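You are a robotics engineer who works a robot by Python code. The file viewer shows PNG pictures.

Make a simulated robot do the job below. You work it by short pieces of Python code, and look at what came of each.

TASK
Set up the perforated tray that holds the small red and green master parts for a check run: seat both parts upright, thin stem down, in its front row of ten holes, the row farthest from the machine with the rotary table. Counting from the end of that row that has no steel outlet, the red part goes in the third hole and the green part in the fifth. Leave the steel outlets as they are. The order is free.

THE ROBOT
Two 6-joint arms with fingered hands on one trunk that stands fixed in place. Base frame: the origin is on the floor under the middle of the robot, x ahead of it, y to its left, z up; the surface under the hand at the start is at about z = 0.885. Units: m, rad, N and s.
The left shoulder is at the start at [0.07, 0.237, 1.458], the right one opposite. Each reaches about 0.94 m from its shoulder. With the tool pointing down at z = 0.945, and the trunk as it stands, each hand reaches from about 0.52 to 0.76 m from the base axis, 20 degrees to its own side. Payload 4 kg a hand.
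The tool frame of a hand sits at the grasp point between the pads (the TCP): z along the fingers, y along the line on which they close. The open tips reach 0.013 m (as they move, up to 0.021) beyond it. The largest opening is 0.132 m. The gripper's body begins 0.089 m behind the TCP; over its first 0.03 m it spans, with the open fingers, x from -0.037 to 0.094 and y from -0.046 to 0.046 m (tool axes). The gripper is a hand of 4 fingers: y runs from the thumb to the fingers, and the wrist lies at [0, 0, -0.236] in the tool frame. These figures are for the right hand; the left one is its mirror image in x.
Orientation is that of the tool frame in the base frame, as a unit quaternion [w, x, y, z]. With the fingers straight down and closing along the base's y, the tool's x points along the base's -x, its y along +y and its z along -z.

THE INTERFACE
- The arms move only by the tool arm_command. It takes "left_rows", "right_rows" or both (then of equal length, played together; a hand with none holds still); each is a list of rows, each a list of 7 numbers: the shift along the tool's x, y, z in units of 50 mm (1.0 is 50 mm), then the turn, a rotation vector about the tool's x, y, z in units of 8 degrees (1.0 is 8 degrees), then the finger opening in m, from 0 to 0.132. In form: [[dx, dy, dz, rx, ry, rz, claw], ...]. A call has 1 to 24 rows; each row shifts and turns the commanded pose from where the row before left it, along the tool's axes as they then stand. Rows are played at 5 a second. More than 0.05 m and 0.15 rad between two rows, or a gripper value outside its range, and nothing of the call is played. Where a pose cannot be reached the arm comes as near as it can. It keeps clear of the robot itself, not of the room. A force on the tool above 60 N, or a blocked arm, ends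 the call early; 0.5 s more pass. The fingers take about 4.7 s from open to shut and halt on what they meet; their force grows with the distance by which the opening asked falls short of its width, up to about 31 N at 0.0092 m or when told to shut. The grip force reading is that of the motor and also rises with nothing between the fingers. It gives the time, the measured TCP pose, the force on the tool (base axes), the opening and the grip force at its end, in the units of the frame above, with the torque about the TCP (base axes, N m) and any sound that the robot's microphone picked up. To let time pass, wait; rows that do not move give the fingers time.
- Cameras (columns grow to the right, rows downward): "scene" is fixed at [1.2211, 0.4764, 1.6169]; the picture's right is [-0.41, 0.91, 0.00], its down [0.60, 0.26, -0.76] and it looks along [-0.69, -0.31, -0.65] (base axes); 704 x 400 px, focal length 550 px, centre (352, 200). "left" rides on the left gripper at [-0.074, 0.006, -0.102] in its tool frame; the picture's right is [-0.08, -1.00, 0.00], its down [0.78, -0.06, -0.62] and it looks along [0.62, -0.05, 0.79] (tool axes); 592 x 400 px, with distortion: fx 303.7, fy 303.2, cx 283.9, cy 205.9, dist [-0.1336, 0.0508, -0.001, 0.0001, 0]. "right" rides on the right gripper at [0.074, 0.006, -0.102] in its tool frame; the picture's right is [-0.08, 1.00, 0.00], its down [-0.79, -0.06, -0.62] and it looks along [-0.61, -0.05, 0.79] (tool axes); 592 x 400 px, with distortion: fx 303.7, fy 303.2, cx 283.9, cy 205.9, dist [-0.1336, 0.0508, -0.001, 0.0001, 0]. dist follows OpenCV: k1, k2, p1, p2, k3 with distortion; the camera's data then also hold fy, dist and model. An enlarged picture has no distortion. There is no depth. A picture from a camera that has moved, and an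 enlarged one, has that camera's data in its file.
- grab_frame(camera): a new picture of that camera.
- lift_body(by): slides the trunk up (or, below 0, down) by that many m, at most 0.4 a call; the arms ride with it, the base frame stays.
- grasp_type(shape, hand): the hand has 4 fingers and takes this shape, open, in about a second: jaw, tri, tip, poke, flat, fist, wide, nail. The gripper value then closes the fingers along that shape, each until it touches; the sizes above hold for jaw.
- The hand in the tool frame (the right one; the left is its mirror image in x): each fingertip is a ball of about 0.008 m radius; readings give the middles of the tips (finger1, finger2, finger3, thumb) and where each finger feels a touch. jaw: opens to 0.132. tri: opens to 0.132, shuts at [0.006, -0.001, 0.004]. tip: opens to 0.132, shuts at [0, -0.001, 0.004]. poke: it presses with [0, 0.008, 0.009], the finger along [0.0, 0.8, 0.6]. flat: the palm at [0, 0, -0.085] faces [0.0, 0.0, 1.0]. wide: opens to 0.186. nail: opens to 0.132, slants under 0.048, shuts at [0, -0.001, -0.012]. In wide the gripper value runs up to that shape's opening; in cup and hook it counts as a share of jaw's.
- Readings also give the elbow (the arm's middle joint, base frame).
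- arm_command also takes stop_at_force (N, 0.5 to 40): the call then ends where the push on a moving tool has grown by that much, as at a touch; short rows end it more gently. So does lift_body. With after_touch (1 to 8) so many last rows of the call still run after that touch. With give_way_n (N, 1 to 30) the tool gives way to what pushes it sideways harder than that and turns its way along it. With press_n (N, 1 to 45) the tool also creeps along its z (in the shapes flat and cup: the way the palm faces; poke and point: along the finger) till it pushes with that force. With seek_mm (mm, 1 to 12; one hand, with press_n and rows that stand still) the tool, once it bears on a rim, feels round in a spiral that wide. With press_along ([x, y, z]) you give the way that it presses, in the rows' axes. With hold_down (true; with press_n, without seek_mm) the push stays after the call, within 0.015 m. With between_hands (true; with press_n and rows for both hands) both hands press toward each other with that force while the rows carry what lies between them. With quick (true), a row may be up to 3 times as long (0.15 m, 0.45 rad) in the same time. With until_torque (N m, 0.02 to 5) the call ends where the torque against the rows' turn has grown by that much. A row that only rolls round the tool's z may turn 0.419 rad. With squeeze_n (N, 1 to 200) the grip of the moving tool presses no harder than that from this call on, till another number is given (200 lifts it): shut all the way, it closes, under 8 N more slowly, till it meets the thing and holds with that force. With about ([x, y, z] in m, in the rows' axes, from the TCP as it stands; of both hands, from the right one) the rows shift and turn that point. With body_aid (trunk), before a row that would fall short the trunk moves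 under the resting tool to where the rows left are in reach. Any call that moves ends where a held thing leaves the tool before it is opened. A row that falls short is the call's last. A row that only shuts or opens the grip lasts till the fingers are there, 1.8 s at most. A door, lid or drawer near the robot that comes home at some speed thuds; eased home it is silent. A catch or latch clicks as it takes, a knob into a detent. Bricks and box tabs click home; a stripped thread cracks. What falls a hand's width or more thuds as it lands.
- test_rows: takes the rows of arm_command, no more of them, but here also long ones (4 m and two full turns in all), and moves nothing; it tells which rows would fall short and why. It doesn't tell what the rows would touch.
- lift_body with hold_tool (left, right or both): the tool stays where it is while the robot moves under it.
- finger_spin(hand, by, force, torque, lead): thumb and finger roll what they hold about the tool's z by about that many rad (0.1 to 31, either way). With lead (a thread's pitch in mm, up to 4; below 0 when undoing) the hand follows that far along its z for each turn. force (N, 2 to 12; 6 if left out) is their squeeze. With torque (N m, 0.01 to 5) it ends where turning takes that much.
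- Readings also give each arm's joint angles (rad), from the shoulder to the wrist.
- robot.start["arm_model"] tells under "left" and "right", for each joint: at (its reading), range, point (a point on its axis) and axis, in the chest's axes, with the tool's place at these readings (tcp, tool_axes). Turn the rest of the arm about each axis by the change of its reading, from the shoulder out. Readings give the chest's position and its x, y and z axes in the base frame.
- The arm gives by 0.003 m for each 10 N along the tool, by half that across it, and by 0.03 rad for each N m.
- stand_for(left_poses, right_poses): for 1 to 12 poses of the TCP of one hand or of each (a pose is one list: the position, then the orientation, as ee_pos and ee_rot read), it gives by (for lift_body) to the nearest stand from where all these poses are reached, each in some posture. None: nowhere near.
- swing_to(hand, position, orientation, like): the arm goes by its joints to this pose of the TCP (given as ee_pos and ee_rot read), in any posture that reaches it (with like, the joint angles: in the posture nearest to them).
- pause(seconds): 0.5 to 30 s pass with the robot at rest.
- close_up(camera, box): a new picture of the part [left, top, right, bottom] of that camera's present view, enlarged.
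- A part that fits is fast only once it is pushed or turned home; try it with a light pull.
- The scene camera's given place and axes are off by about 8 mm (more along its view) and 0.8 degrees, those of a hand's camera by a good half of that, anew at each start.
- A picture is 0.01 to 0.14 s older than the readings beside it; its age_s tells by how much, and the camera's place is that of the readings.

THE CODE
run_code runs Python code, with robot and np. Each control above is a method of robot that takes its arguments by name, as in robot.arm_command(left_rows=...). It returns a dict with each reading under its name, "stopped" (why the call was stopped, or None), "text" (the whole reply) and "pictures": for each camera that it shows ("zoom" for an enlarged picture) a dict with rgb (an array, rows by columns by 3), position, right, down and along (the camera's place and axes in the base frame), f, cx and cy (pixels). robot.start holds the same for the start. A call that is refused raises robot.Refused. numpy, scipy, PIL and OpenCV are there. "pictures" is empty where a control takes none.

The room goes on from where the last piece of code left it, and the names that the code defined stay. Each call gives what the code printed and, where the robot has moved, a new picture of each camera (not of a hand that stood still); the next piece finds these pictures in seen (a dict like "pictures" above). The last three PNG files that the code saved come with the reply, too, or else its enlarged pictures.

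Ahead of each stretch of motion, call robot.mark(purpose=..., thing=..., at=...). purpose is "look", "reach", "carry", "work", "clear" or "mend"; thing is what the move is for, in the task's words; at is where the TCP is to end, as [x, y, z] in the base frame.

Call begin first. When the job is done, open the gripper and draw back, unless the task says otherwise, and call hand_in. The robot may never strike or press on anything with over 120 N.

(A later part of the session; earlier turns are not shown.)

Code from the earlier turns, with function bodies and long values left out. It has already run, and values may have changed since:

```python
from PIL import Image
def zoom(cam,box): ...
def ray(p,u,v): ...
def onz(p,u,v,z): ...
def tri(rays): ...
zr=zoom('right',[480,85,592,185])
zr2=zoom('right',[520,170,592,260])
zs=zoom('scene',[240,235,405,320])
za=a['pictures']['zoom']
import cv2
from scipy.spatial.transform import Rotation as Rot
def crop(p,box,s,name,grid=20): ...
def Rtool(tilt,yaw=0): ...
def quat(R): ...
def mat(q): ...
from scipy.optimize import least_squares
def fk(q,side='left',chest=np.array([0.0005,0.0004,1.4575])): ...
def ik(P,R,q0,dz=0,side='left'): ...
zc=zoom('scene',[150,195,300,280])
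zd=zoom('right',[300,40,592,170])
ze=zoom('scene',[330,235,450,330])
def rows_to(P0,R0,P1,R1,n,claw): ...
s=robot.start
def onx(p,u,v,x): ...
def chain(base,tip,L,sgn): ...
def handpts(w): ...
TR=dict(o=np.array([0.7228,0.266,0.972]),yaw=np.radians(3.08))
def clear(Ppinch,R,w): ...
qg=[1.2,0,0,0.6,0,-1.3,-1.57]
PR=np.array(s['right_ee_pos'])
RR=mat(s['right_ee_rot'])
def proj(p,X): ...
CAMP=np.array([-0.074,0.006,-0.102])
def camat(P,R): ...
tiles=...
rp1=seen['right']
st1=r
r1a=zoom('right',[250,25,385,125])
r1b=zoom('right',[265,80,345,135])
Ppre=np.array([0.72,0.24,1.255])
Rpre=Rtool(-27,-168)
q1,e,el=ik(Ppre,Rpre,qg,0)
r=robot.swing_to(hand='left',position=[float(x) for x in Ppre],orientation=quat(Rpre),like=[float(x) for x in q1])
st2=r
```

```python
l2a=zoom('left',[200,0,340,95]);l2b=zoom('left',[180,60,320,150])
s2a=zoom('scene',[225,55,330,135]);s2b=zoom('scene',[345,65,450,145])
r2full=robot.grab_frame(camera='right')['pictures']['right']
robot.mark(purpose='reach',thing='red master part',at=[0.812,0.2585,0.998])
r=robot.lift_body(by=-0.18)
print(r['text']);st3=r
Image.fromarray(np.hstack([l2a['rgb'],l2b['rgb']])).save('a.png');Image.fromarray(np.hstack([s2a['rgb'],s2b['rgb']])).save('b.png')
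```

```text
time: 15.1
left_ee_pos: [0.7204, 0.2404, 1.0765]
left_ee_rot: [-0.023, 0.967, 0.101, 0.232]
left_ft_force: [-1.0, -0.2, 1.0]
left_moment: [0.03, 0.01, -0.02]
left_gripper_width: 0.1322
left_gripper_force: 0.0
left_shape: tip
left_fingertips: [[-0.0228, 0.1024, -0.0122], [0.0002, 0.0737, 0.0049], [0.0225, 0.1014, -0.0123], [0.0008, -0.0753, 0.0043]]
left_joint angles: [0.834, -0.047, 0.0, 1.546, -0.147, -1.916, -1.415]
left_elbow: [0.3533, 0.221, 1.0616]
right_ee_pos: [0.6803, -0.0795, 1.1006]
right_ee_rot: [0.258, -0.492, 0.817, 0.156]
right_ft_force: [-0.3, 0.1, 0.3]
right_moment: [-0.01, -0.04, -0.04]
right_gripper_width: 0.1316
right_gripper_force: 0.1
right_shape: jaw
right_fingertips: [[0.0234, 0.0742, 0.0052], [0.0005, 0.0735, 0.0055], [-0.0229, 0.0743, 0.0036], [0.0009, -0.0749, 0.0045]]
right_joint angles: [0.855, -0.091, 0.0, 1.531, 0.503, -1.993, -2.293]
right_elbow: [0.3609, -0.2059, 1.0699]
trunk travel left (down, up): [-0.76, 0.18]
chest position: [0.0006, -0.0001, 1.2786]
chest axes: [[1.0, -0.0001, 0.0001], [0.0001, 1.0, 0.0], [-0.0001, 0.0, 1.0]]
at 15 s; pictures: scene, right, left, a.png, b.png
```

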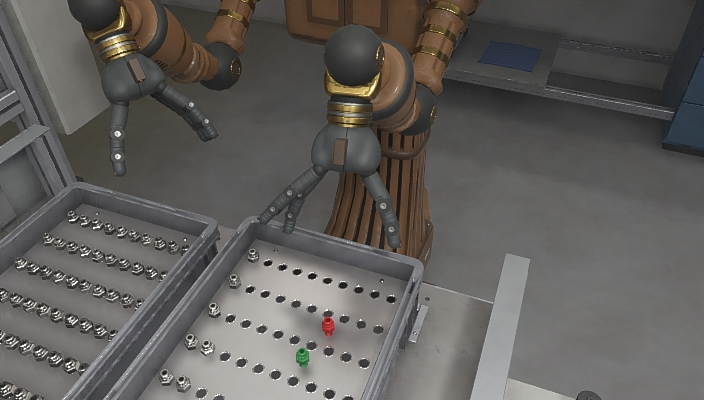

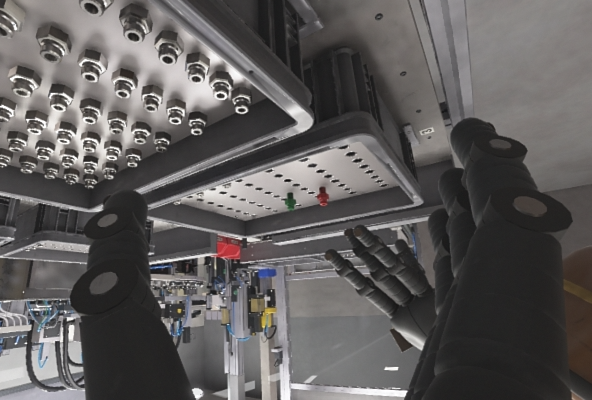

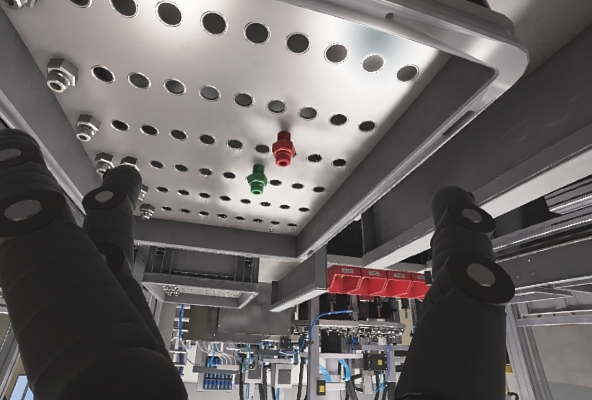

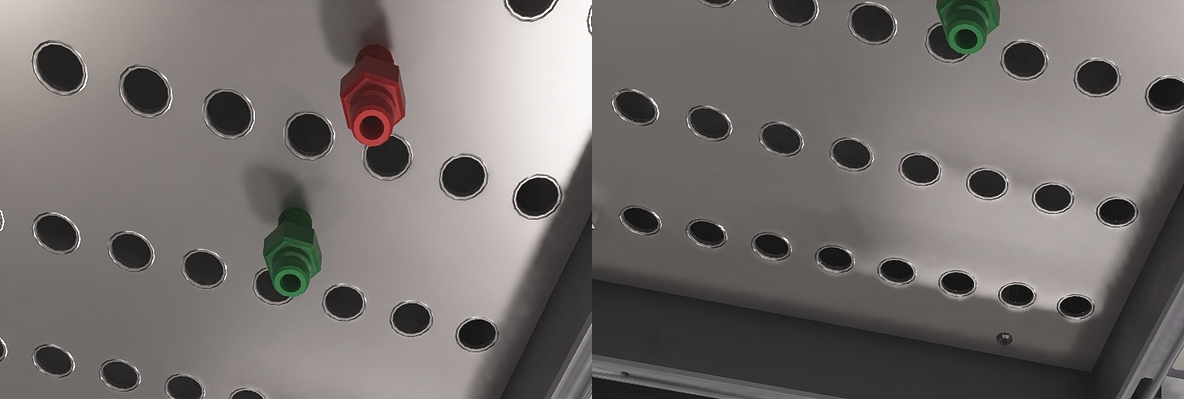

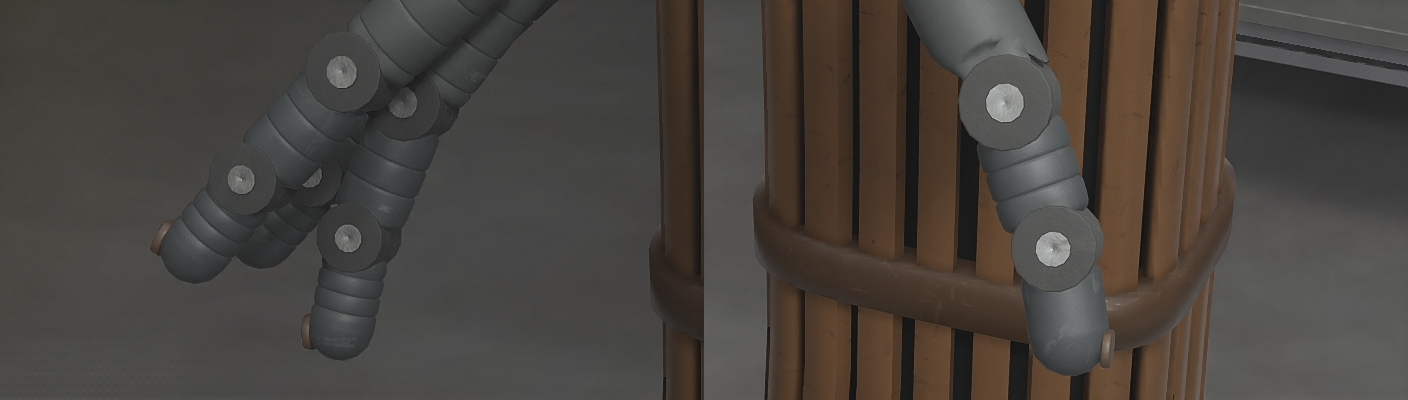

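```python
l3a=zoom('left',[190,0,340,125]);l3b=zoom('left',[285,25,430,140]);l3c=zoom('left',[225,125,325,200])
l3d=zoom('left',[75,150,175,215]);l3e=zoom('left',[405,170,505,235])
r3a=zoom('right',[300,140,398,206]);r3b=zoom('right',[262,160,360,226]);r3c=zoom('right',[315,215,425,290])
s3a=zoom('scene',[240,170,345,245]);s3b=zoom('scene',[340,185,445,260])
Image.fromarray(np.vstack([np.hstack([l3a['rgb'],l3b['rgb']]),np.hstack([l3c['rgb'],r3b['rgb']])])).save('a.png')
Image.fromarray(np.vstack([np.hstack([l3d['rgb'],l3e['rgb']]),np.hstack([r3a['rgb'],r3c['rgb']])])).save('b.png')
Image.fromarray(np.hstack([s3a['rgb'],s3b['rgb']])).save('c.png')
```

```text
at 15 s; pictures: a.png, b.png, c.png
```

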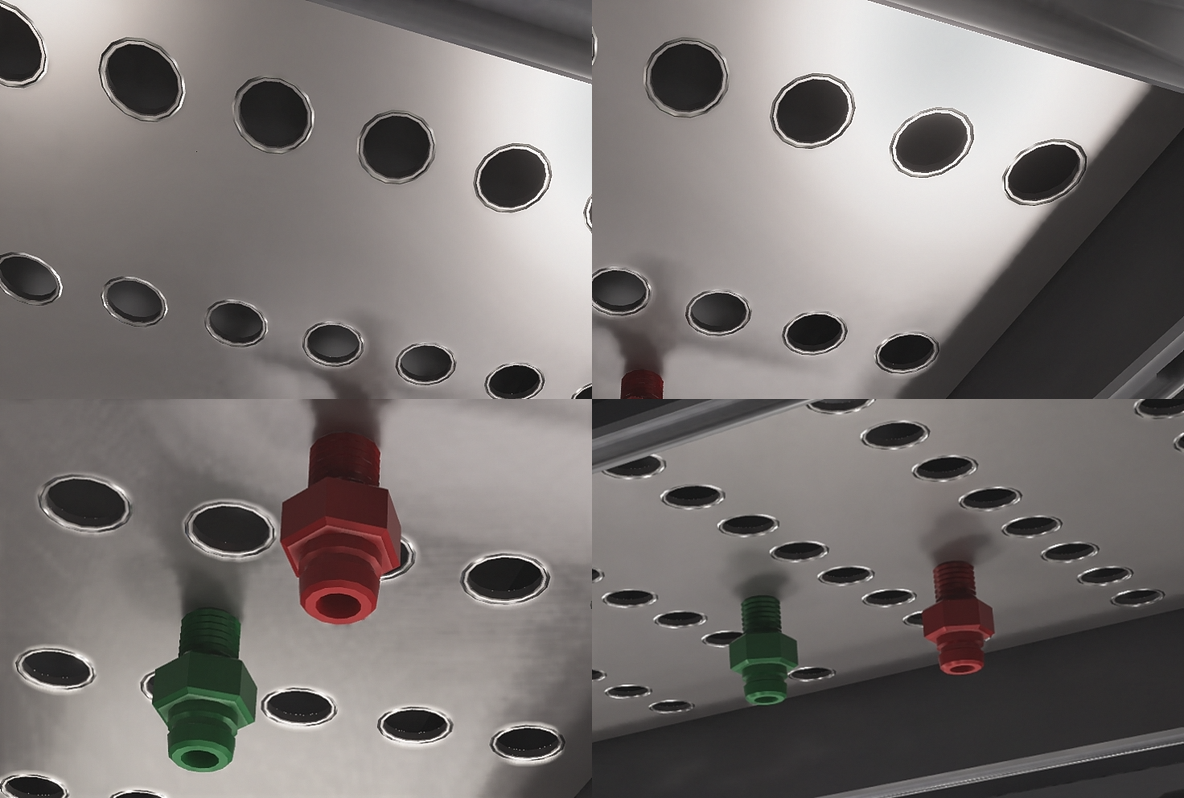

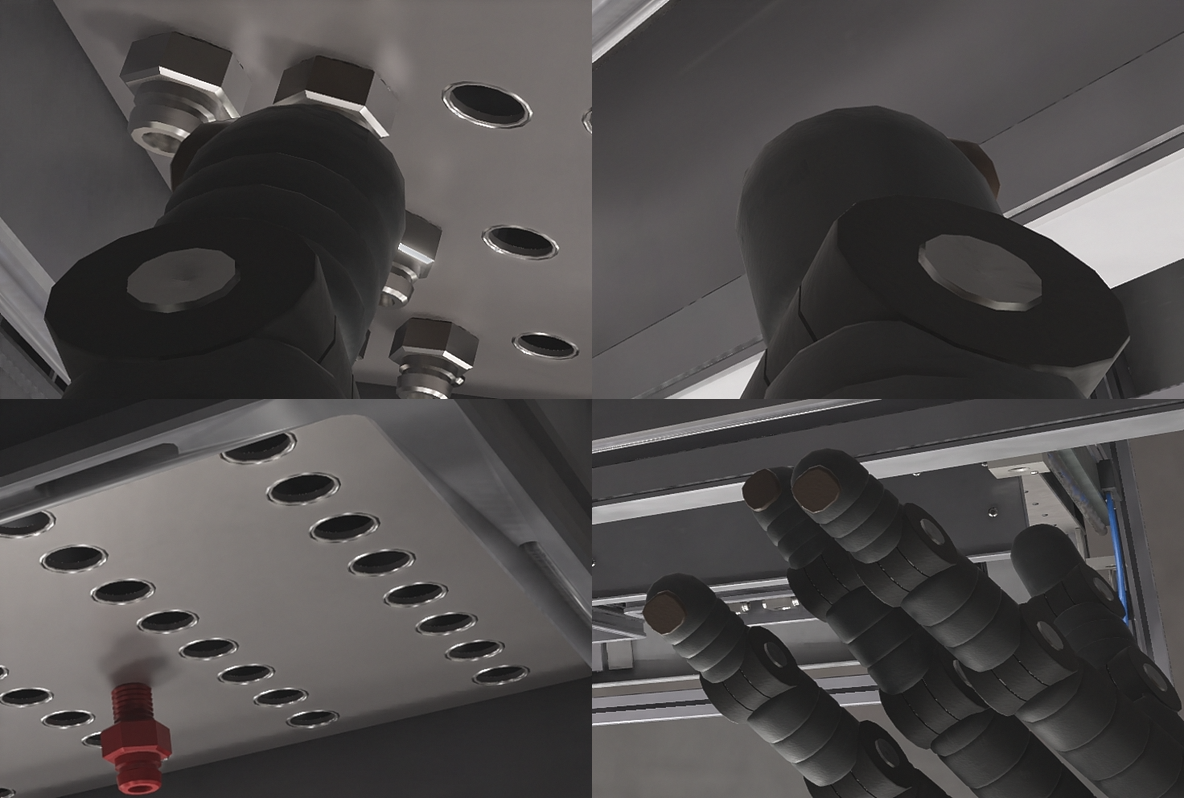

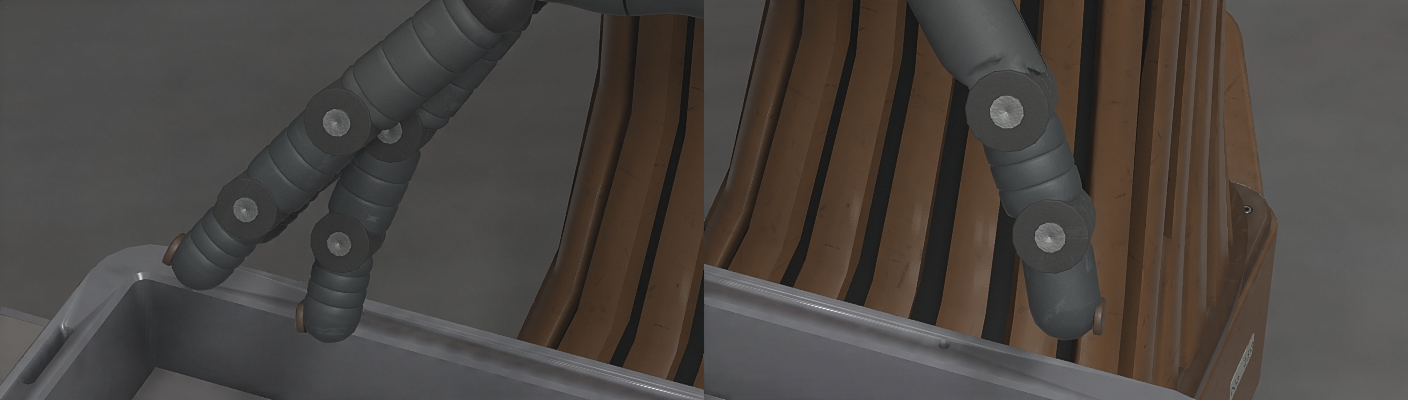

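```python
def rowobs(i,d): return [(('h',i,j),uv) for j,uv in d.items()]
OBS=[] # cam, pose id, picture, list
OBS.append(('scene',None,zs,rowobs(0,{9:(120,138),8:(181,156),7:(244,175),6:(308,194),5:(373,213),4:(439,232),3:(506,252),2:(575,272),1:(645,293)})+rowobs(1,{9:(43,250),8:(107,271),7:(173,291),6:(239,312),5:(307,333)})))
OBS.append(('scene',None,tiles[3],rowobs(1,{6:(37,25),5:(132,54),4:(229,84),3:(328,115),2:(429,147),1:(532,179)})+rowobs(2,{5:(30,242),4:(130,276),3:(233,311),2:(339,346)})))
OBS.append(('scene',None,tiles[4],rowobs(3,{8:(120,139),7:(219,175),6:(321,211),5:(425,248),4:(530,286),3:(639,325)})))
OBS.append(('scene',None,tiles[5],rowobs(2,{5:(118,39),4:(220,73),3:(323,108),2:(429,143),1:(536,179)})+rowobs(3,{4:(109,286),3:(217,325),2:(328,364)})))
OBS.append(('scene',None,za,[(('top','red'),(418.3,64.5)),(('top','green'),(251,265))]))
OBS.append(('right','r0',zr,rowobs(0,{9:(194,149),8:(298,138),7:(403,126),6:(511,115)})+rowobs(1,{7:(405,312),6:(501,303)})))
OBS.append(('right','r0',zr2,[(('top','green'),(519,281))]))
OBS.append(('right','r1',r1a,rowobs(0,{9:(303,13),8:(333,61),7:(360,104),6:(385,143),5:(408,179),4:(429,212),3:(448,242),2:(466,270),1:(483,296)})+rowobs(1,{9:(173,89),7:(238,167),5:(292,233),3:(339,289),1:(378,337)})+rowobs(2,{9:(58,155),7:(129,223),5:(189,281),3:(240,331),1:(285,374)})))
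OBS.append(('right','r1',r1b,[(('top','red'),(360,238)),(('top','green'),(158,292))]))
OBS.append(('right','r3',r3a,rowobs(0,{7:(303,90),6:(344,128),5:(381,163),4:(415,195),3:(446,224),2:(474,251),1:(500,276)})+rowobs(1,{7:(74,160),5:(167,222),3:(246,274),1:(313,320)})))
OBS.append(('right','r3',r3b,rowobs(2,{8:(101,97),7:(156,126),6:(207,152),5:(254,176),4:(297,199)})+[(('top','red'),(370,268)),(('top','green'),(173,300))]))
OBS.append(('left','l2',l2a,rowobs(2,{7:(60,68),6:(145,91),5:(229,113),4:(310,135),2:(463,177),1:(537,196)})+rowobs(3,{7:(56,233),6:(131,251),5:(204,268),3:(345,302),2:(411,318),1:(477,333)})+[(('top','red'),(372,128)),(('top','green'),(290,282))]))
OBS.append(('left','l2',l2b,rowobs(4,{8:(43,107),6:(189,139),4:(328,170),1:(525,212)})+rowobs(5,{8:(48,220),6:(179,246),4:(304,271),1:(483,306)})))
OBS.append(('left','l3',l3a,rowobs(0,{6:(142,80),5:(273,115),4:(397,147),3:(512,178)})+rowobs(1,{8:(29,278),7:(135,301),6:(236,323),5:(333,344),4:(426,364),3:(515,382)})))
OBS.append(('left','l3',l3b,rowobs(0,{4:(94,77),3:(221,111),2:(340,143),1:(453,172)})+rowobs(1,{4:(28,291),3:(126,313),2:(222,333),1:(315,353)})))
OBS.append(('left','l3',l3c,rowobs(2,{5:(85,105),4:(230,131),2:(505,179)})+rowobs(3,{5:(56,269),3:(298,308),2:(414,326),1:(527,344)})+[(('top','red'),(338,207)),(('top','green'),(201,359))]))
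FT=st3['left_fingertips']
OBS.append(('scene',None,s2a,[(('ft','l2',FT[2]),(196,251)),(('ft','l2',FT[1]),(342,327))]))
OBS.append(('scene',None,s2b,[(('ft','l2',FT[3]),(363,337))]))
OBS.append(('scene',None,s3a,[(('ft','l3',FT[2]),(201,261)),(('ft','l3',FT[1]),(332,313))]))
OBS.append(('scene',None,s3b,[(('ft','l3',FT[3]),(361,306))]))
OBS.append(('right','r3',r3c,[(('ft','l3',FT[0]),(241,90)),(('ft','l3',FT[2]),(88,211)),(('ft','l3',FT[1]),(181,98)),(('ft','l3',FT[3]),(448,155))]))
def ballcentre(p,pts):
    D=np.array([[(u-p['cx'])/p['f'],(v-p['cy'])/p['f'],1] for u,v in pts]);D/=np.linalg.norm(D,axis=1)[:,None]
    n=np.linalg.lstsq(D,np.ones(len(D)),rcond=None)[0]
    return (p['cx']+p['f']*n[0]/n[2],p['cy']+p['f']*n[1]/n[2]),np.sqrt(1-1/(n@n))
c1,a1=ballcentre(l3d,[(290,104),(340,111),(378,138),(403,176),(405,212),(250,112),(215,133),(190,165)])
c2,a2=ballcentre(l3e,[(145,210),(152,172),(172,142),(205,119),(242,108),(284,105),(322,116),(358,140),(388,172)])
print(c1,a1*np.linalg.norm(FT[1]-CAMP),c2,a2*np.linalg.norm(FT[3]-CAMP))
OBS.append(('left','l3',l3d,[(('ft','l3',FT[1]),c1)]));OBS.append(('left','l3',l3e,[(('ft','l3',FT[3]),c2)]))
def tp(st,side): return np.array(st[side+'_ee_pos']),mat(st[side+'_ee_rot'])
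POSE={'r0':tp(s,'right'),'r1':tp(st1,'right'),'r3':tp(st3,'right'),'l2':tp(st2,'left'),'l3':tp(st3,'left')}
rv=lambda v:Rot.from_rotvec(v).as_matrix()
def unpack(x):
    M={'cam':{c:x[6*i:6*i+6] for i,c in enumerate(('scene','right','left'))},'tray':x[18:24],'red':x[24:26],'green':x[26:28],'H':x[28]}
    M['pose']={k:x[29+6*i:35+6*i] for i,k in enumerate(POSE)};return M
def hole(M,i,j):
    t=M['tray'];c,s_=np.cos(t[3]),np.sin(t[3]);a=i*t[4];b=-(j-3)*t[5]
    return np.array([t[0]+c*a-s_*b,t[1]+s_*a+c*b,t[2]])
def cpic(M,cam,p,pid=None):
    C=np.array([p['right'],p['down'],p['along']]).T;e=M['cam'][cam]
    o=p['position']+C@e[:3];C=C@rv(e[3:])
    if pid is not None:
        d=M['pose'][pid];P=POSE[pid][0];Rr=rv(d[3:]);o=P+d[:3]+Rr@(o-P);C=Rr@C
    q=dict(p);q.update(position=o,right=C[:,0],down=C[:,1],along=C[:,2]);return q
def point(M,k):
    if k[0]=='h':return hole(M,k[1],k[2])
    if k[0]=='top':return np.r_[M[k[1]],M['tray'][2]+M['H']]
    if k[0]=='ft':
        P,R=POSE[k[1]];d=M['pose'][k[1]];return P+d[:3]+rv(d[3:])@R@np.array(k[2])
def res(x,verbose=False):
    M=unpack(x);out=[]
    for cam,pid,p,L in OBS:
        q=cpic(M,cam,p,pid);ee=[]
        for k,uv in L:
            X=point(M,k);e=proj(q,X)-uv;ee.append(e)
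            sg=1.0 if k[0]!='ft' else max(2,0.0005*p['f']/np.linalg.norm(X-q['position']))
            out+=list(e/sg)
        if verbose:print(cam,pid,L[0][0][0],len(L),np.round(np.sqrt(np.mean(np.square(ee))),2),np.round(np.mean(ee,0),1))
    for c,(a,b) in (('scene',(0.007,0.012)),('right',(0.003,0.006)),('left',(0.003,0.006))):
        out+=list(M['cam'][c][:3]/a)+list(M['cam'][c][3:]/b)
    for k in POSE: out+=list(M['pose'][k][:3]/0.0004)+list(M['pose'][k][3:]/0.0015)
    return np.array(out)
def solve(verbose=True):
    global M,sol
    x0=np.r_[np.zeros(18),0.7228,0.266,0.972,0.054,0.058,0.0254,0.812,0.2585,0.87,0.249,0.03,np.zeros(6*len(POSE))]
    sol=least_squares(res,x0,x_scale=0.001,loss='soft_l1',f_scale=2);M=unpack(sol.x)
    res(sol.x,verbose);sd=unpack(np.sqrt(np.diag(np.linalg.inv(sol.jac.T@sol.jac))))
    for k in ('tray','red','green','H'):print(k,np.round(M[k],4),np.round(sd[k],4))
    for c in M['cam']:print(c,np.round(M['cam'][c],4),np.round(sd['cam'][c],4))
    for c in M['pose']:print(c,np.round(M['pose'][c],4))
np.set_printoptions(suppress=True,linewidth=160)
solve()
```

```text
(np.float64(299.3948577215218), np.float64(200.87877137399386)) 0.00768981439986055 (np.float64(264.5261171707068), np.float64(213.6011806405535)) 0.009036222609255158
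scene None h 14 0.32 [0.2 0.1]
scene None h 10 0.48 [-0.3 -0. ]
scene None h 6 0.35 [ 0.  -0.1]
scene None h 8 0.42 [ 0.3 -0.2]
scene None top 2 1.2 [-0.8  1.4]
right r0 h 6 38.68 [-31.   2.]
right r0 top 1 1.03 [ 1.  -1.1]
right r1 h 19 0.53 [0.1 0.2]
right r1 top 2 0.7 [-0.6 -0.8]
right r3 h 11 1.44 [0.7 1.1]
right r3 h 7 31.51 [-32.8 -15. ]
left l2 h 14 0.46 [-0.1  0.1]
left l2 h 8 0.5 [ 0.1 -0.3]
left l3 h 10 55.81 [-59.3 -11.6]
left l3 h 8 0.91 [-0.   0.2]
left l3 h 9 0.98 [0.8 0.5]
scene None ft 2 1.69 [-0.8 -1.1]
scene None ft 1 2.18 [1.5 2.7]
scene None ft 2 2.3 [-0.3 -2.2]
scene None ft 1 0.61 [-0.8 -0.4]
right r3 ft 4 5.38 [ 3.7 -2.6]
left l3 ft 1 8.38 [ 4.  11.1]
left l3 ft 1 5.57 [-4.6  6.4]
tray [0.7215 0.2684 0.9682 0.0339 0.0569 0.0253] [0.0004 0.0004 0.0005 0.0022 0.0001 0.    ]
red [0.8094 0.2597] [0.0005 0.0004]
green [0.866  0.2497] [0.0006 0.0005]
H 0.0297 0.0001
scene [ 0.0023  0.0027  0.0158 -0.0025  0.0029  0.0164] [0.0016 0.0012 0.0015 0.0016 0.0022 0.0016]
right [-0.0028 -0.0025 -0.0035 -0.0015 -0.003   0.0081] [0.0009 0.0009 0.001  0.0018 0.0023 0.0019]
left [-0.0043 -0.     -0.0035  0.0099  0.0077  0.0005] [0.0005 0.0004 0.0003 0.0016 0.0022 0.0016]
r0 [-0.0009 -0.0001 -0.0002 -0.0021  0.002   0.001 ]
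r1 [ 0.0003  0.0015  0.0004  0.0019 -0.0014  0.0002]
r3 [-0.0002 -0.0005  0.0002  0.0012  0.0043 -0.0002]
l2 [ 0.0005 -0.0003 -0.0005 -0.0003  0.0004  0.0009]
l3 [0.0001 0.0001 0.0002 0.001  0.0009 0.0009]
at 15 s; pictures: none, as the robot has not moved
```

```python
def reindex():
    for cam,pid,p,L in OBS:
        q=cpic(M,cam,p,pid)
        for n,(k,uv) in enumerate(L):
            if k[0]=='h':
                j=min(range(1,11),key=lambda j:np.linalg.norm(proj(q,hole(M,k[1],j))-uv))
                if j!=k[2]: print(cam,pid,k,'->',j);L[n]=(('h',k[1],j),uv)
reindex();solve()
print(hole(M,0,3),hole(M,0,5))
# rim
print('rim hole',tri([ray(cpic(M,'scene',zc),675,157),ray(cpic(M,'right',zd,'r0'),562,139),ray(cpic(M,'right',r1a,'r1'),474,72)]))
def loc(X):
    return np.round(rv([0,0,M['tray'][3]]).T@(X-hole(M,0,3)),4)
Z=M['tray'][2]
print('plate corner',loc(onz(cpic(M,'scene',zc),496,205,Z)),'foot',loc(onz(cpic(M,'scene',ze),220,138,Z)))
for h in (0.036,0.038,0.04): print(h,loc(onz(cpic(M,'scene',zc),484,127,Z+h)),[loc(onz(cpic(M,'scene',ze),*uv,Z+h)) for uv in ((455,128),(270,78),(270,48))],[loc(onz(cpic(M,'left',l3b,'l3'),*uv,Z+h)) for uv in ((278,0),(558,82))])
```

```text
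right r0 ('h', 1, 7) -> 6
right r0 ('h', 1, 6) -> 5
right r3 ('h', 2, 8) -> 7
right r3 ('h', 2, 7) -> 6
right r3 ('h', 2, 6) -> 5
right r3 ('h', 2, 5) -> 4
right r3 ('h', 2, 4) -> 3
left l3 ('h', 1, 8) -> 7
left l3 ('h', 1, 7) -> 6
left l3 ('h', 1, 6) -> 5
left l3 ('h', 1, 5) -> 4
left l3 ('h', 1, 4) -> 3
left l3 ('h', 1, 3) -> 2
scene None h 14 0.34 [0.2 0.1]
scene None h 10 0.49 [-0.3  0. ]
scene None h 6 0.32 [-0.1  0. ]
scene None h 8 0.35 [ 0.2 -0.2]
scene None top 2 0.46 [-0.   0.4]
right r0 h 6 0.54 [-0.1 -0.2]
right r0 top 1 0.57 [0.1 0.8]
right r1 h 19 0.34 [0. 0.]
right r1 top 2 0.41 [-0.2 -0. ]
right r3 h 11 0.4 [-0.1  0.1]
right r3 h 7 0.59 [ 0.2 -0. ]
left l2 h 14 0.46 [-0.2  0.2]
left l2 h 8 0.47 [ 0.2 -0.4]
left l3 h 10 0.61 [-0.2 -0. ]
left l3 h 8 0.72 [-0.2 -0.1]
left l3 h 9 0.58 [0.2 0. ]
scene None ft 2 1.36 [-0.6 -0.4]
scene None ft 1 1.67 [0.7 2.2]
scene None ft 2 2.13 [ 1.1 -1.5]
scene None ft 1 0.33 [-0.5  0. ]
right r3 ft 4 4.16 [ 1.5 -0.7]
left l3 ft 1 2.4 [0.9 3.3]
left l3 ft 1 3.0 [-2.1  3.7]
tray [0.722  0.268  0.9682 0.0346 0.0569 0.0254] [0.0004 0.0004 0.0005 0.002  0.0001 0.    ]
red [0.8095 0.2595] [0.0005 0.0004]
green [0.8662 0.2496] [0.0005 0.0005]
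H 0.0299 0.0001
scene [ 0.0046  0.0012  0.015  -0.0043 -0.0003  0.0174] [0.0015 0.0012 0.0014 0.0015 0.0019 0.0015]
right [-0.0027 -0.0034 -0.0015 -0.0045 -0.0011  0.0037] [0.0008 0.0008 0.0007 0.0015 0.002  0.0015]
left [-0.0042  0.0005 -0.003   0.0106  0.0073 -0.0019] [0.0004 0.0004 0.0003 0.0015 0.002  0.0015]
r0 [-0.0005 -0.     -0.      0.0001  0.001   0.0002]
r1 [ 0.0001  0.0001  0.0003  0.0014  0.0001 -0.0008]
r3 [ 0.0001  0.0002 -0.     -0.     -0.0006  0.0004]
l2 [ 0.0002 -0.0002 -0.0002  0.0001  0.0009  0.0003]
l3 [ 0.0001 -0.      0.      0.0001  0.0002  0.0014]
[0.72195721 0.26803141 0.96819425] [0.72371371 0.21733727 0.96819425]
rim hole (array([0.67615045, 0.13795479, 1.00616087]), [np.float64(0.0001687071618293104), np.float64(0.00042083917929047727), np.float64(0.000344277200190771)])
plate corner [-0.041  -0.1968  0.    ] foot [-0.0407 -0.0157  0.    ]
0.036 [-0.0426 -0.197   0.036 ] [array([-0.0437,  0.0709,  0.036 ]), array([-0.0435,  0.0026,  0.036 ]), array([-0.0575, -0.0025,  0.036 ])] [array([-0.0421, -0.0118,  0.036 ]), array([-0.0422,  0.0323,  0.036 ])]
0.038 [-0.0408 -0.1957  0.038 ] [array([-0.0419,  0.0713,  0.038 ]), array([-0.0417,  0.0032,  0.038 ]), array([-0.0556, -0.0018,  0.038 ])] [array([-0.0432, -0.0125,  0.038 ]), array([-0.0433,  0.031 ,  0.038 ])]
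0.04 [-0.0391 -0.1945  0.04  ] [array([-0.0401,  0.0717,  0.04  ]), array([-0.0399,  0.0038,  0.04  ]), array([-0.0538, -0.0012,  0.04  ])] [array([-0.0443, -0.0132,  0.04  ]), array([-0.0444,  0.0296,  0.04  ])]
at 15 s; pictures: none, as the robot has not moved
```

```python
TR['o']=hole(M,0,3);TR['yaw']=M['tray'][3]
PIN=np.array([0.0003,-0.001,0.0045])
CMD=[Ppre.copy(),Rpre.copy()]
def apply(rows,P,R):
    P=np.array(P,float);R=R.copy()
    for r_ in rows:
        P=P+R@(np.array(r_[:3])*0.05);R=R@rv(np.radians(np.array(r_[3:6])*8))
    return P,R
def show(r):
    P,R=tp(r,'left');ft=np.array(r['left_fingertips'])
    print('t',r['time'],'stopped',r['stopped'],'tcp',P,'pinch',np.round(P+R@((ft[1]+ft[3])/2),4),'F',r['left_ft_force'],'w',r['left_gripper_width'],'gf',r['left_gripper_force'])
    print('  tips',ft[1],ft[3],'q',r['left_joint angles'],'rot',r['left_ee_rot'])
Rred=Rtool(-20,-165)
Gred=np.r_[M['red'],Z+0.0262]-Rred@PIN
Pc,Rc=tp(st3,'left')
rw=rows_to(Pc,Rc,Gred+[-0.004,-0.001,0.022],Rred,18,0.034)
for i,x in enumerate(rw): x[6]=float(max(0.034,0.132-(i+1)*0.006))
print(robot.test_rows(left_rows=rw)['text'])
robot.mark(purpose='reach',thing='red master part',at=[float(v) for v in Gred])
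r=robot.arm_command(left_rows=rw);show(r);st4=r
print('aim',Gred+[-0.004,-0.001,0.022],np.round(quat(Rred),3))
l4=zoom('left',[195,100,375,225]);s4=zoom('scene',[270,270,385,345]);r4=zoom('right',[272,165,370,231])
```

```text
every row is in reach
left fingertips at the last pose, as now bent (base frame): [[0.806, 0.151, 1.022], [0.825, 0.186, 1.014], [0.847, 0.163, 1.038], [0.785, 0.331, 1.015]]
t 19.1 stopped None tcp [0.8054 0.2567 1.0202] pinch [0.8065 0.2577 1.0164] F [0.3, 0.1, -0.2] w 0.0339 gf 0.1
  tips [0.     0.0242 0.0055] [-0.0002 -0.0256  0.0025] q [1.072, -0.003, 0.0, 0.913, -0.098, -1.642, -1.326] rot [-0.025, 0.976, 0.13, 0.174]
aim [0.80401937 0.25709249 1.02052026] [-0.023  0.976  0.129  0.172]
at 19 s; pictures: scene, left, 094_zoom.png, 095_zoom.png, 096_zoom.png
```

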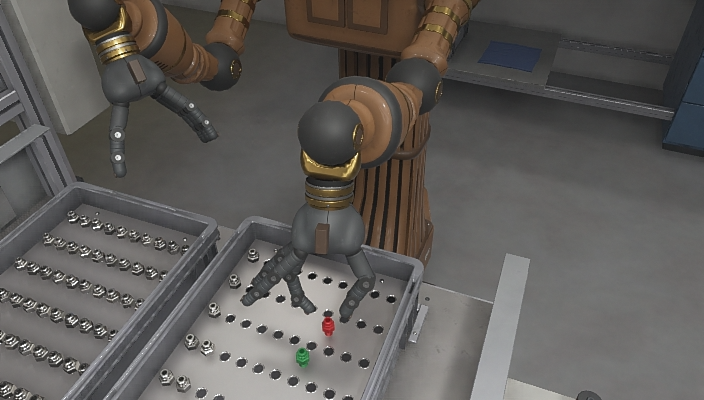

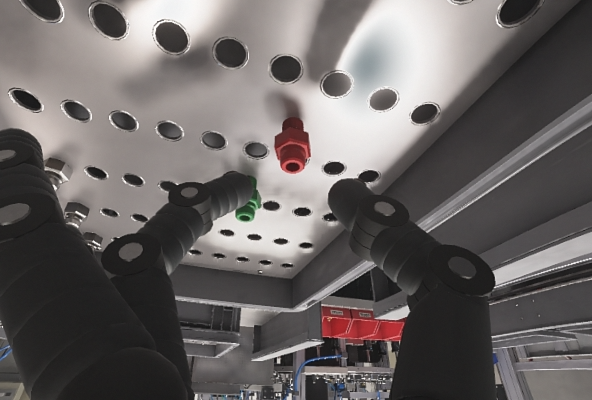

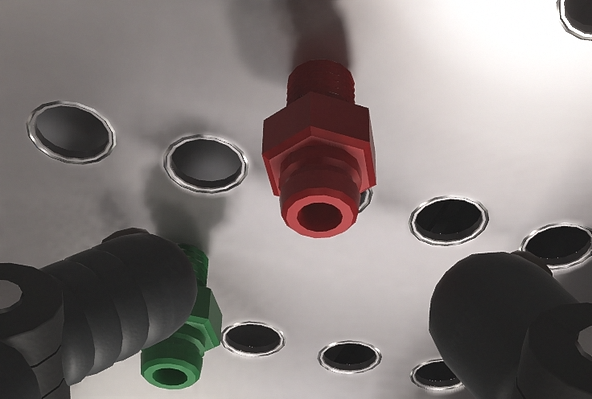

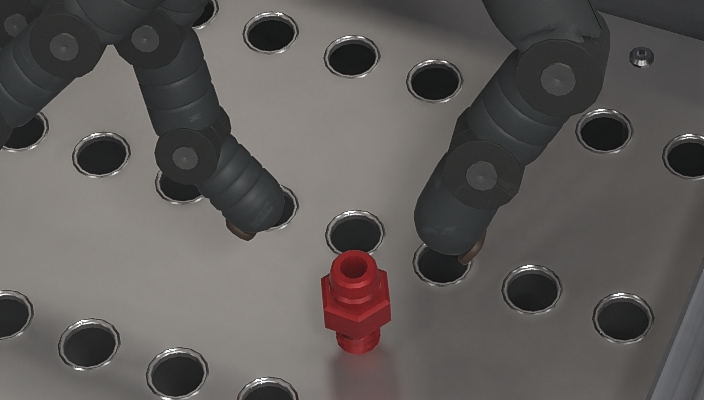

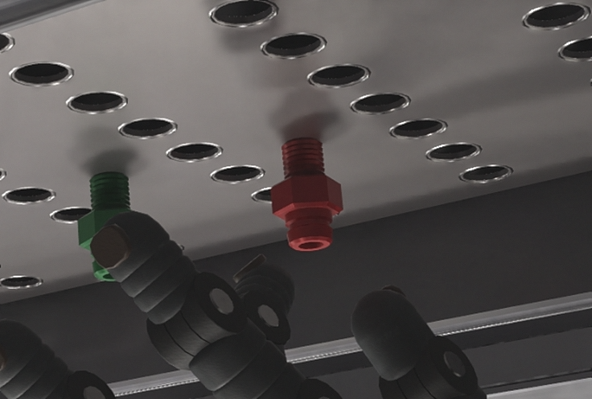

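```python
def circ(c,r,R=np.eye(3),n=40):
    t=np.linspace(0,2*np.pi,n);return np.array(c)+(R@np.array([r*np.cos(t),r*np.sin(t),0*t])).T
def overlay(cam,p,curves,balls=()):
    q=cpic(M,cam,p);im=cv2.resize(p['rgb'],None,fx=2,fy=2,interpolation=cv2.INTER_CUBIC)
    im=(255*(im/255.)**0.7).astype(np.uint8)
    for cv_ in curves:
        for X in cv_:
            u=(proj(q,X)+.5)*2-.5;cv2.circle(im,(int(round(u[0])),int(round(u[1]))),1,(0,255,255),-1)
    for c,r_ in balls:
        d=c-q['position'];d/=np.linalg.norm(d);a=np.cross(d,[0,0,1]);a/=np.linalg.norm(a)
        for X in circ(c,r_,np.array([a,np.cross(d,a),d]).T):
            u=(proj(q,X)+.5)*2-.5;cv2.circle(im,(int(round(u[0])),int(round(u[1]))),1,(255,255,0),-1)
    return im
def partcurves(b,R=np.eye(3)):
    b=np.array(b);return [circ(b+R[:,2]*h,r_,R) for h,r_ in ((0,0.0058),(0.0299,0.0036),(0.0287,0.0065))]
def tipballs(st):
    P,R=tp(st,'left');ft=np.array(st['left_fingertips']);return [(P+R@ft[1],0.0078),(P+R@ft[3],0.009)]
cv_=partcurves(np.r_[M['red'],Z])+[circ(hole(M,i,j),0.008) for i in (1,2) for j in (2,4)]
for cam,p in (('left',l4),('scene',s4),('right',r4)):
    Image.fromarray(overlay(cam,p,cv_,tipballs(st4))).save(cam+'_o.png')
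P4,R4=tp(st4,'left');ql,qs,qr=cpic(M,'left',l4),cpic(M,'scene',s4),cpic(M,'right',r4)
print('red top',tri([ray(ql,319,217),ray(qs,353.5,267),ray(qr,310,245)]))
def ontool(q,uv,P,R,x):
    o,d=ray(q,*uv);o=R.T@(o-P);d=R.T@d;return np.round(o+d*(x-o[0])/d[0],4)
for nm,uv,x in (('f2 dip',(185,158),.0085),('f2 pip',(145,38),.0095),('th dip',(481,176),.0095),('th pip',(557,79),.011),('f2 tip',(255,202),0),('th tip',(451,218),0)):
    print(nm,ontool(qs,uv,P4,R4,x))
```

```text
red top (array([0.80960912, 0.25980852, 0.99837405]), [np.float64(0.0002561289060524906), np.float64(0.00017611658406646463), np.float64(0.00017447501277456336)])
f2 dip [ 0.0085  0.039  -0.0118]
f2 pip [ 0.0095  0.0486 -0.0448]
th dip [ 0.0095 -0.0347 -0.0159]
th pip [ 0.011  -0.0523 -0.0455]
f2 tip [0.     0.0232 0.0041]
th tip [ 0.     -0.0265  0.0028]
at 19 s; pictures: left_o.png, scene_o.png, right_o.png
```

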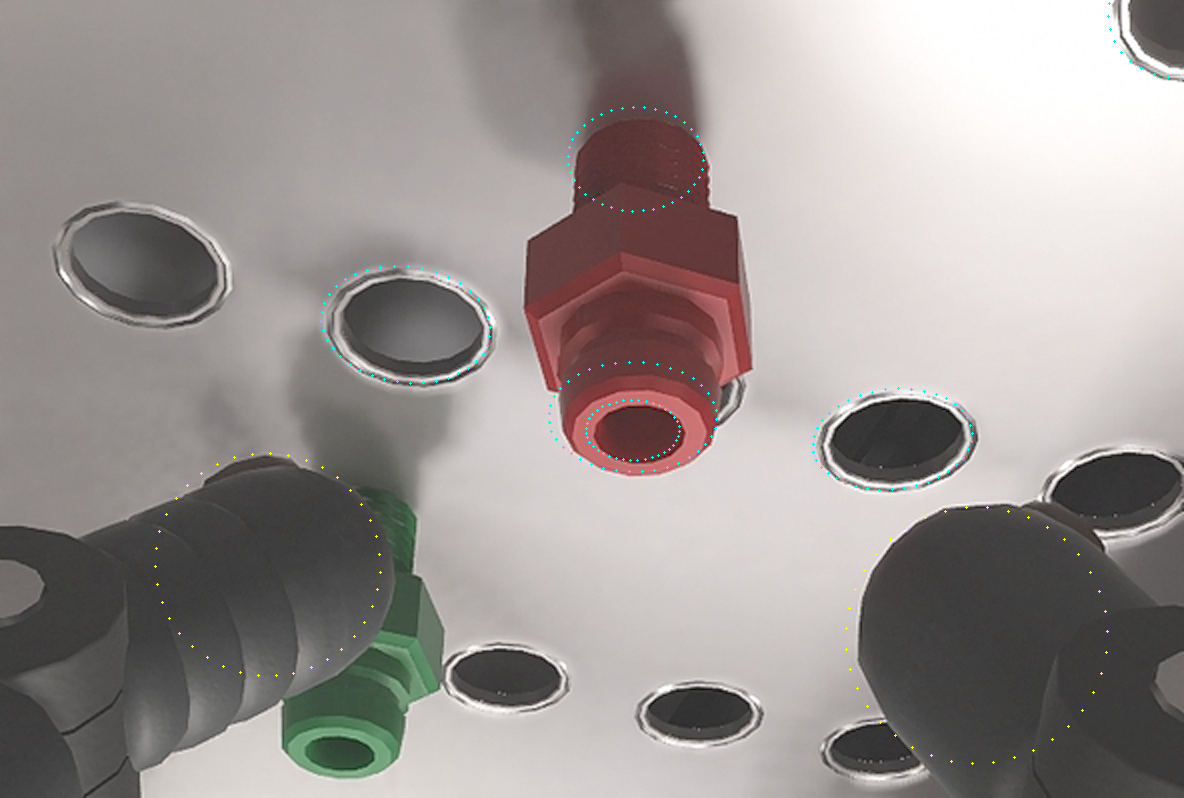

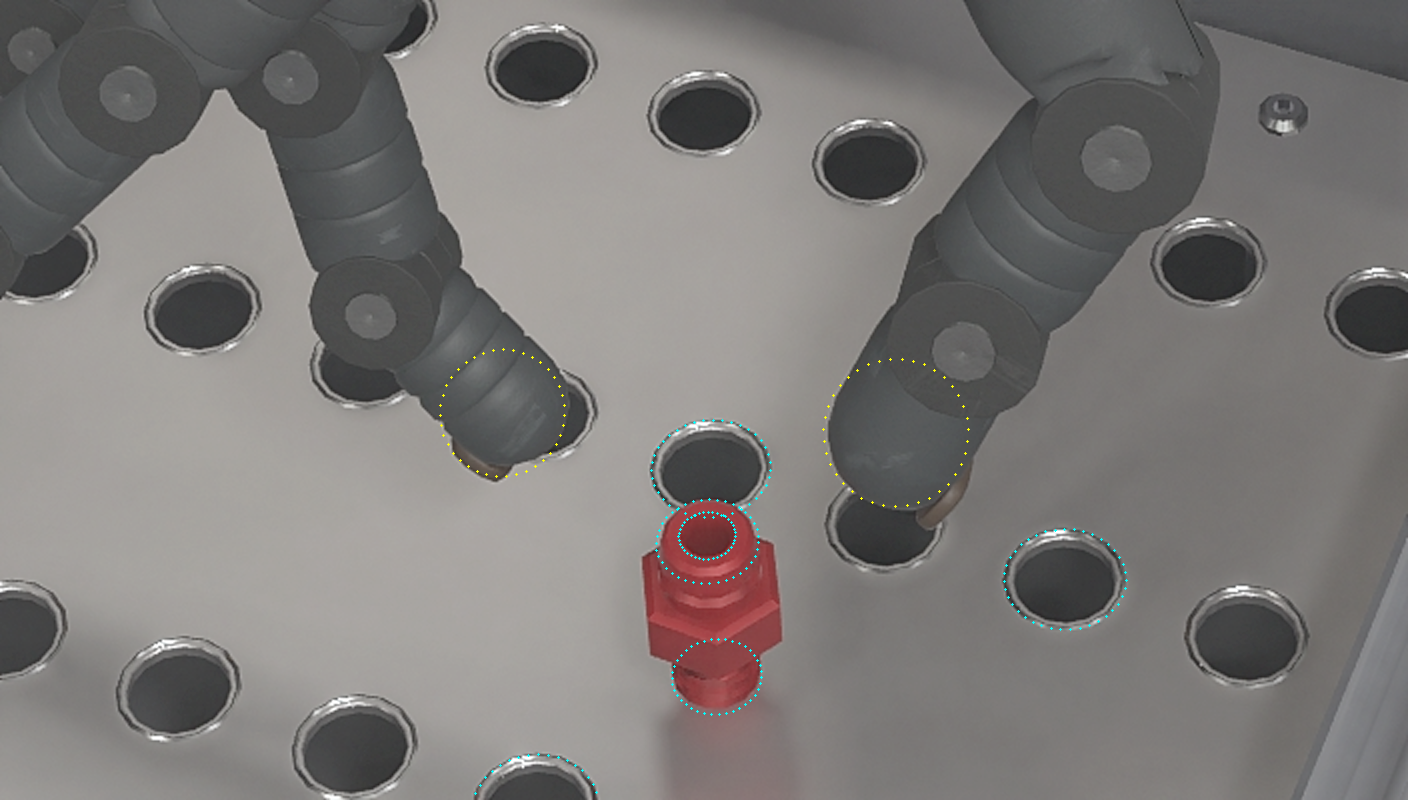

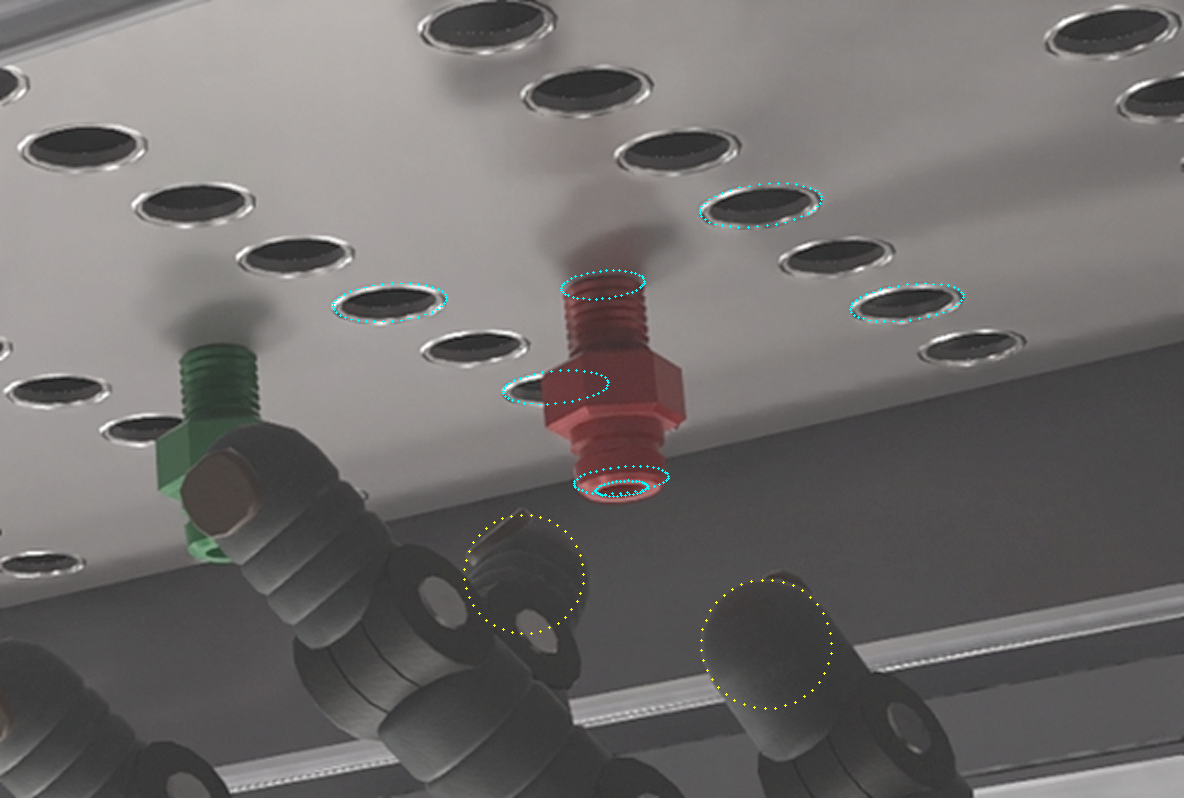

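```python
PIN=np.array([0.0,-0.001,0.0036])
Gred=np.array([0.8096,0.2597,Z+0.0262])-Rred@PIN
Pc,Rc=tp(st4,'left')
rw=rows_to(Pc,Rc,Gred,Rc,5,0.022)
for i,x in enumerate(rw): x[6]=[0.034,0.031,0.028,0.025,0.022][i]
r=robot.arm_command(left_rows=rw);show(r);st5=r
print('aim',Gred)
l5=zoom('left',[215,130,365,230]);s5=zoom('scene',[275,285,385,350]);r5=zoom('right',[272,165,370,231])
```

```text
t 20.6 stopped None tcp [0.8068 0.258  0.9957] pinch [0.808  0.2587 0.9925] F [0.0, 0.1, -0.1] w 0.0208 gf 0.1
  tips [0.0004 0.0181 0.0046] [-0.0001 -0.0188  0.0024] q [1.054, 0.0, 0.0, 0.878, -0.094, -1.59, -1.323] rot [-0.025, 0.976, 0.13, 0.174]
aim [0.8086695  0.2584154  0.99777714]
at 21 s; pictures: scene, left, 099_zoom.png, 100_zoom.png, 101_zoom.png
```

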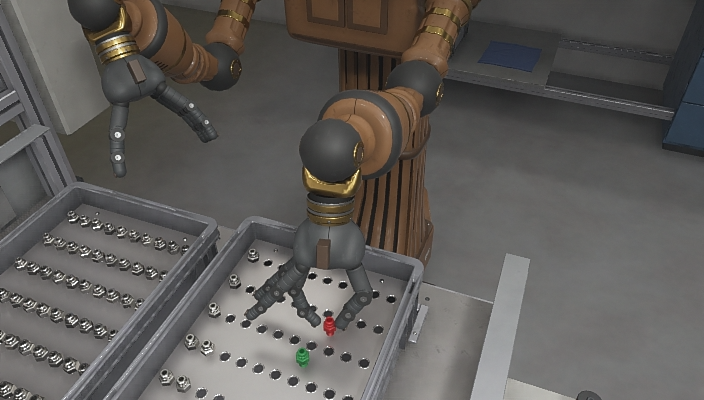

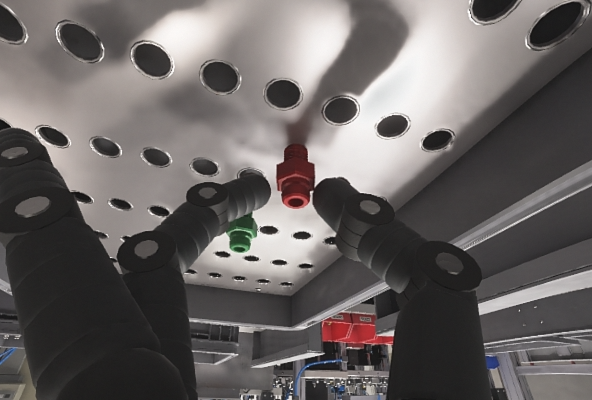

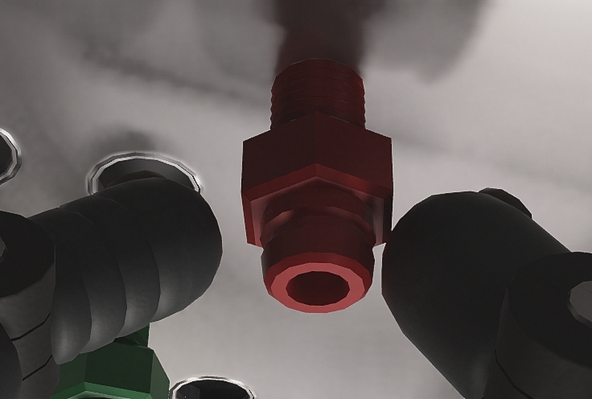

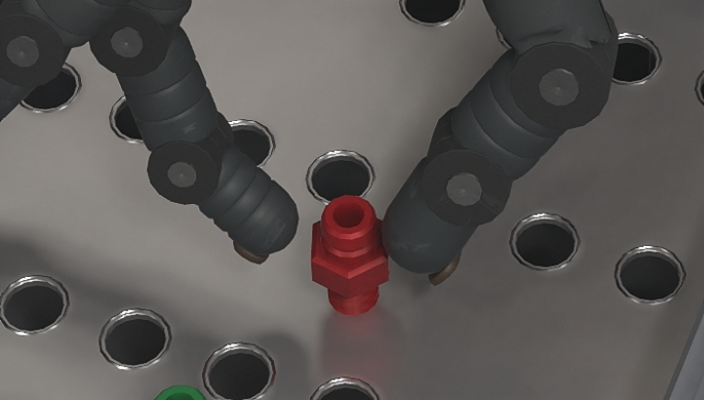

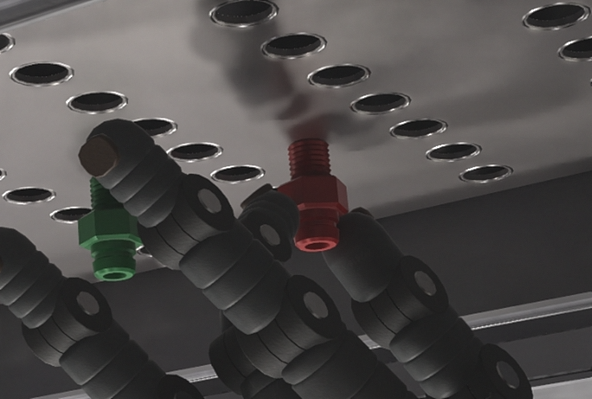

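```python
P5,R5=tp(st5,'left');ql,qs,qr=cpic(M,'left',l5),cpic(M,'scene',s5),cpic(M,'right',r5)
T,e=tri([ray(ql,317.5,288),ray(qs,347,213),ray(qr,316,245)]);print('red top',T,e,'tool',R5.T@(T-P5))
cv_=partcurves(np.r_[T[:2],Z])+[circ(hole(M,i,j),0.008) for i in (1,2) for j in (2,4)]
for cam,p in (('left',l5),('scene',s5),('right',r5)):
    Image.fromarray(overlay(cam,p,cv_,tipballs(st5))).save(cam+'_o.png')
c1,a1=ballcentre(l5,[(155,178),(185,184),(205,199),(218,222),(222,250),(213,280),(195,300)])
c2,a2=ballcentre(l5,[(470,191),(438,193),(412,207),(392,230),(382,260),(382,290),(395,320)])
for nm,c,uv in (('f2',c1,(265,221)),('th',c2,(421,236))):
    X,e=tri([ray(ql,*c),ray(qs,*uv)]);print(nm,np.round(X,4),np.round(R5.T@(X-P5),4),e)
print(st5['text'])
```

```text
red top [0.8080709  0.26090561 0.99802052] [np.float64(0.0005218904045875909), np.float64(0.0001638839896049241), np.float64(0.0005700211119488193)] tool [ 0.00266575 -0.00247863 -0.00148078]
f2 [0.8133 0.2434 0.9927] [0.0013 0.0158 0.0036] [np.float64(0.0001721116904620262), np.float64(0.00017211169046193716)]
th [0.8043 0.2771 0.9937] [ 0.0017 -0.019   0.0029] [np.float64(4.598275834261733e-05), np.float64(4.5982758342617835e-05)]
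time: 20.6
left_ee_pos: [0.8068, 0.258, 0.9957]
left_ee_rot: [-0.025, 0.976, 0.13, 0.174]
left_ft_force: [0.0, 0.1, -0.1]
left_moment: [0.0, 0.0, 0.0]
left_gripper_width: 0.0208
left_gripper_force: 0.1
left_shape: tip
left_fingertips: [[-0.0232, 0.103, -0.0114], [0.0004, 0.0181, 0.0046], [0.0231, 0.099, -0.0095], [-0.0001, -0.0188, 0.0024]]
left_joint angles: [1.054, 0.0, 0.0, 0.878, -0.094, -1.59, -1.323]
left_elbow: [0.398, 0.2377, 1.1259]
right_ee_pos: [0.6797, -0.079, 1.101]
right_ee_rot: [0.258, -0.492, 0.817, 0.156]
right_ft_force: [-0.1, -0.3, -1.5]
right_moment: [0.01, 0.0, 0.02]
right_gripper_width: 0.1316
right_gripper_force: 0.0
right_shape: jaw
right_fingertips: [[0.0234, 0.0742, 0.0052], [0.0005, 0.0735, 0.0055], [-0.0229, 0.0743, 0.0036], [0.0009, -0.0749, 0.0045]]
right_joint angles: [0.853, -0.091, 0.0, 1.531, 0.503, -1.993, -2.295]
right_elbow: [0.3586, -0.2037, 1.0669]
left joints allow a turn about the tool's z of: [1.571, -4.189]
trunk travel left (down, up): [-0.76, 0.18]
chest position: [0.0, -0.0002, 1.2782]
chest axes: [[1.0, -0.0001, -0.0004], [0.0001, 1.0, 0.0], [0.0004, 0.0, 1.0]]
at 21 s; pictures: left_o.png, scene_o.png, right_o.png
```

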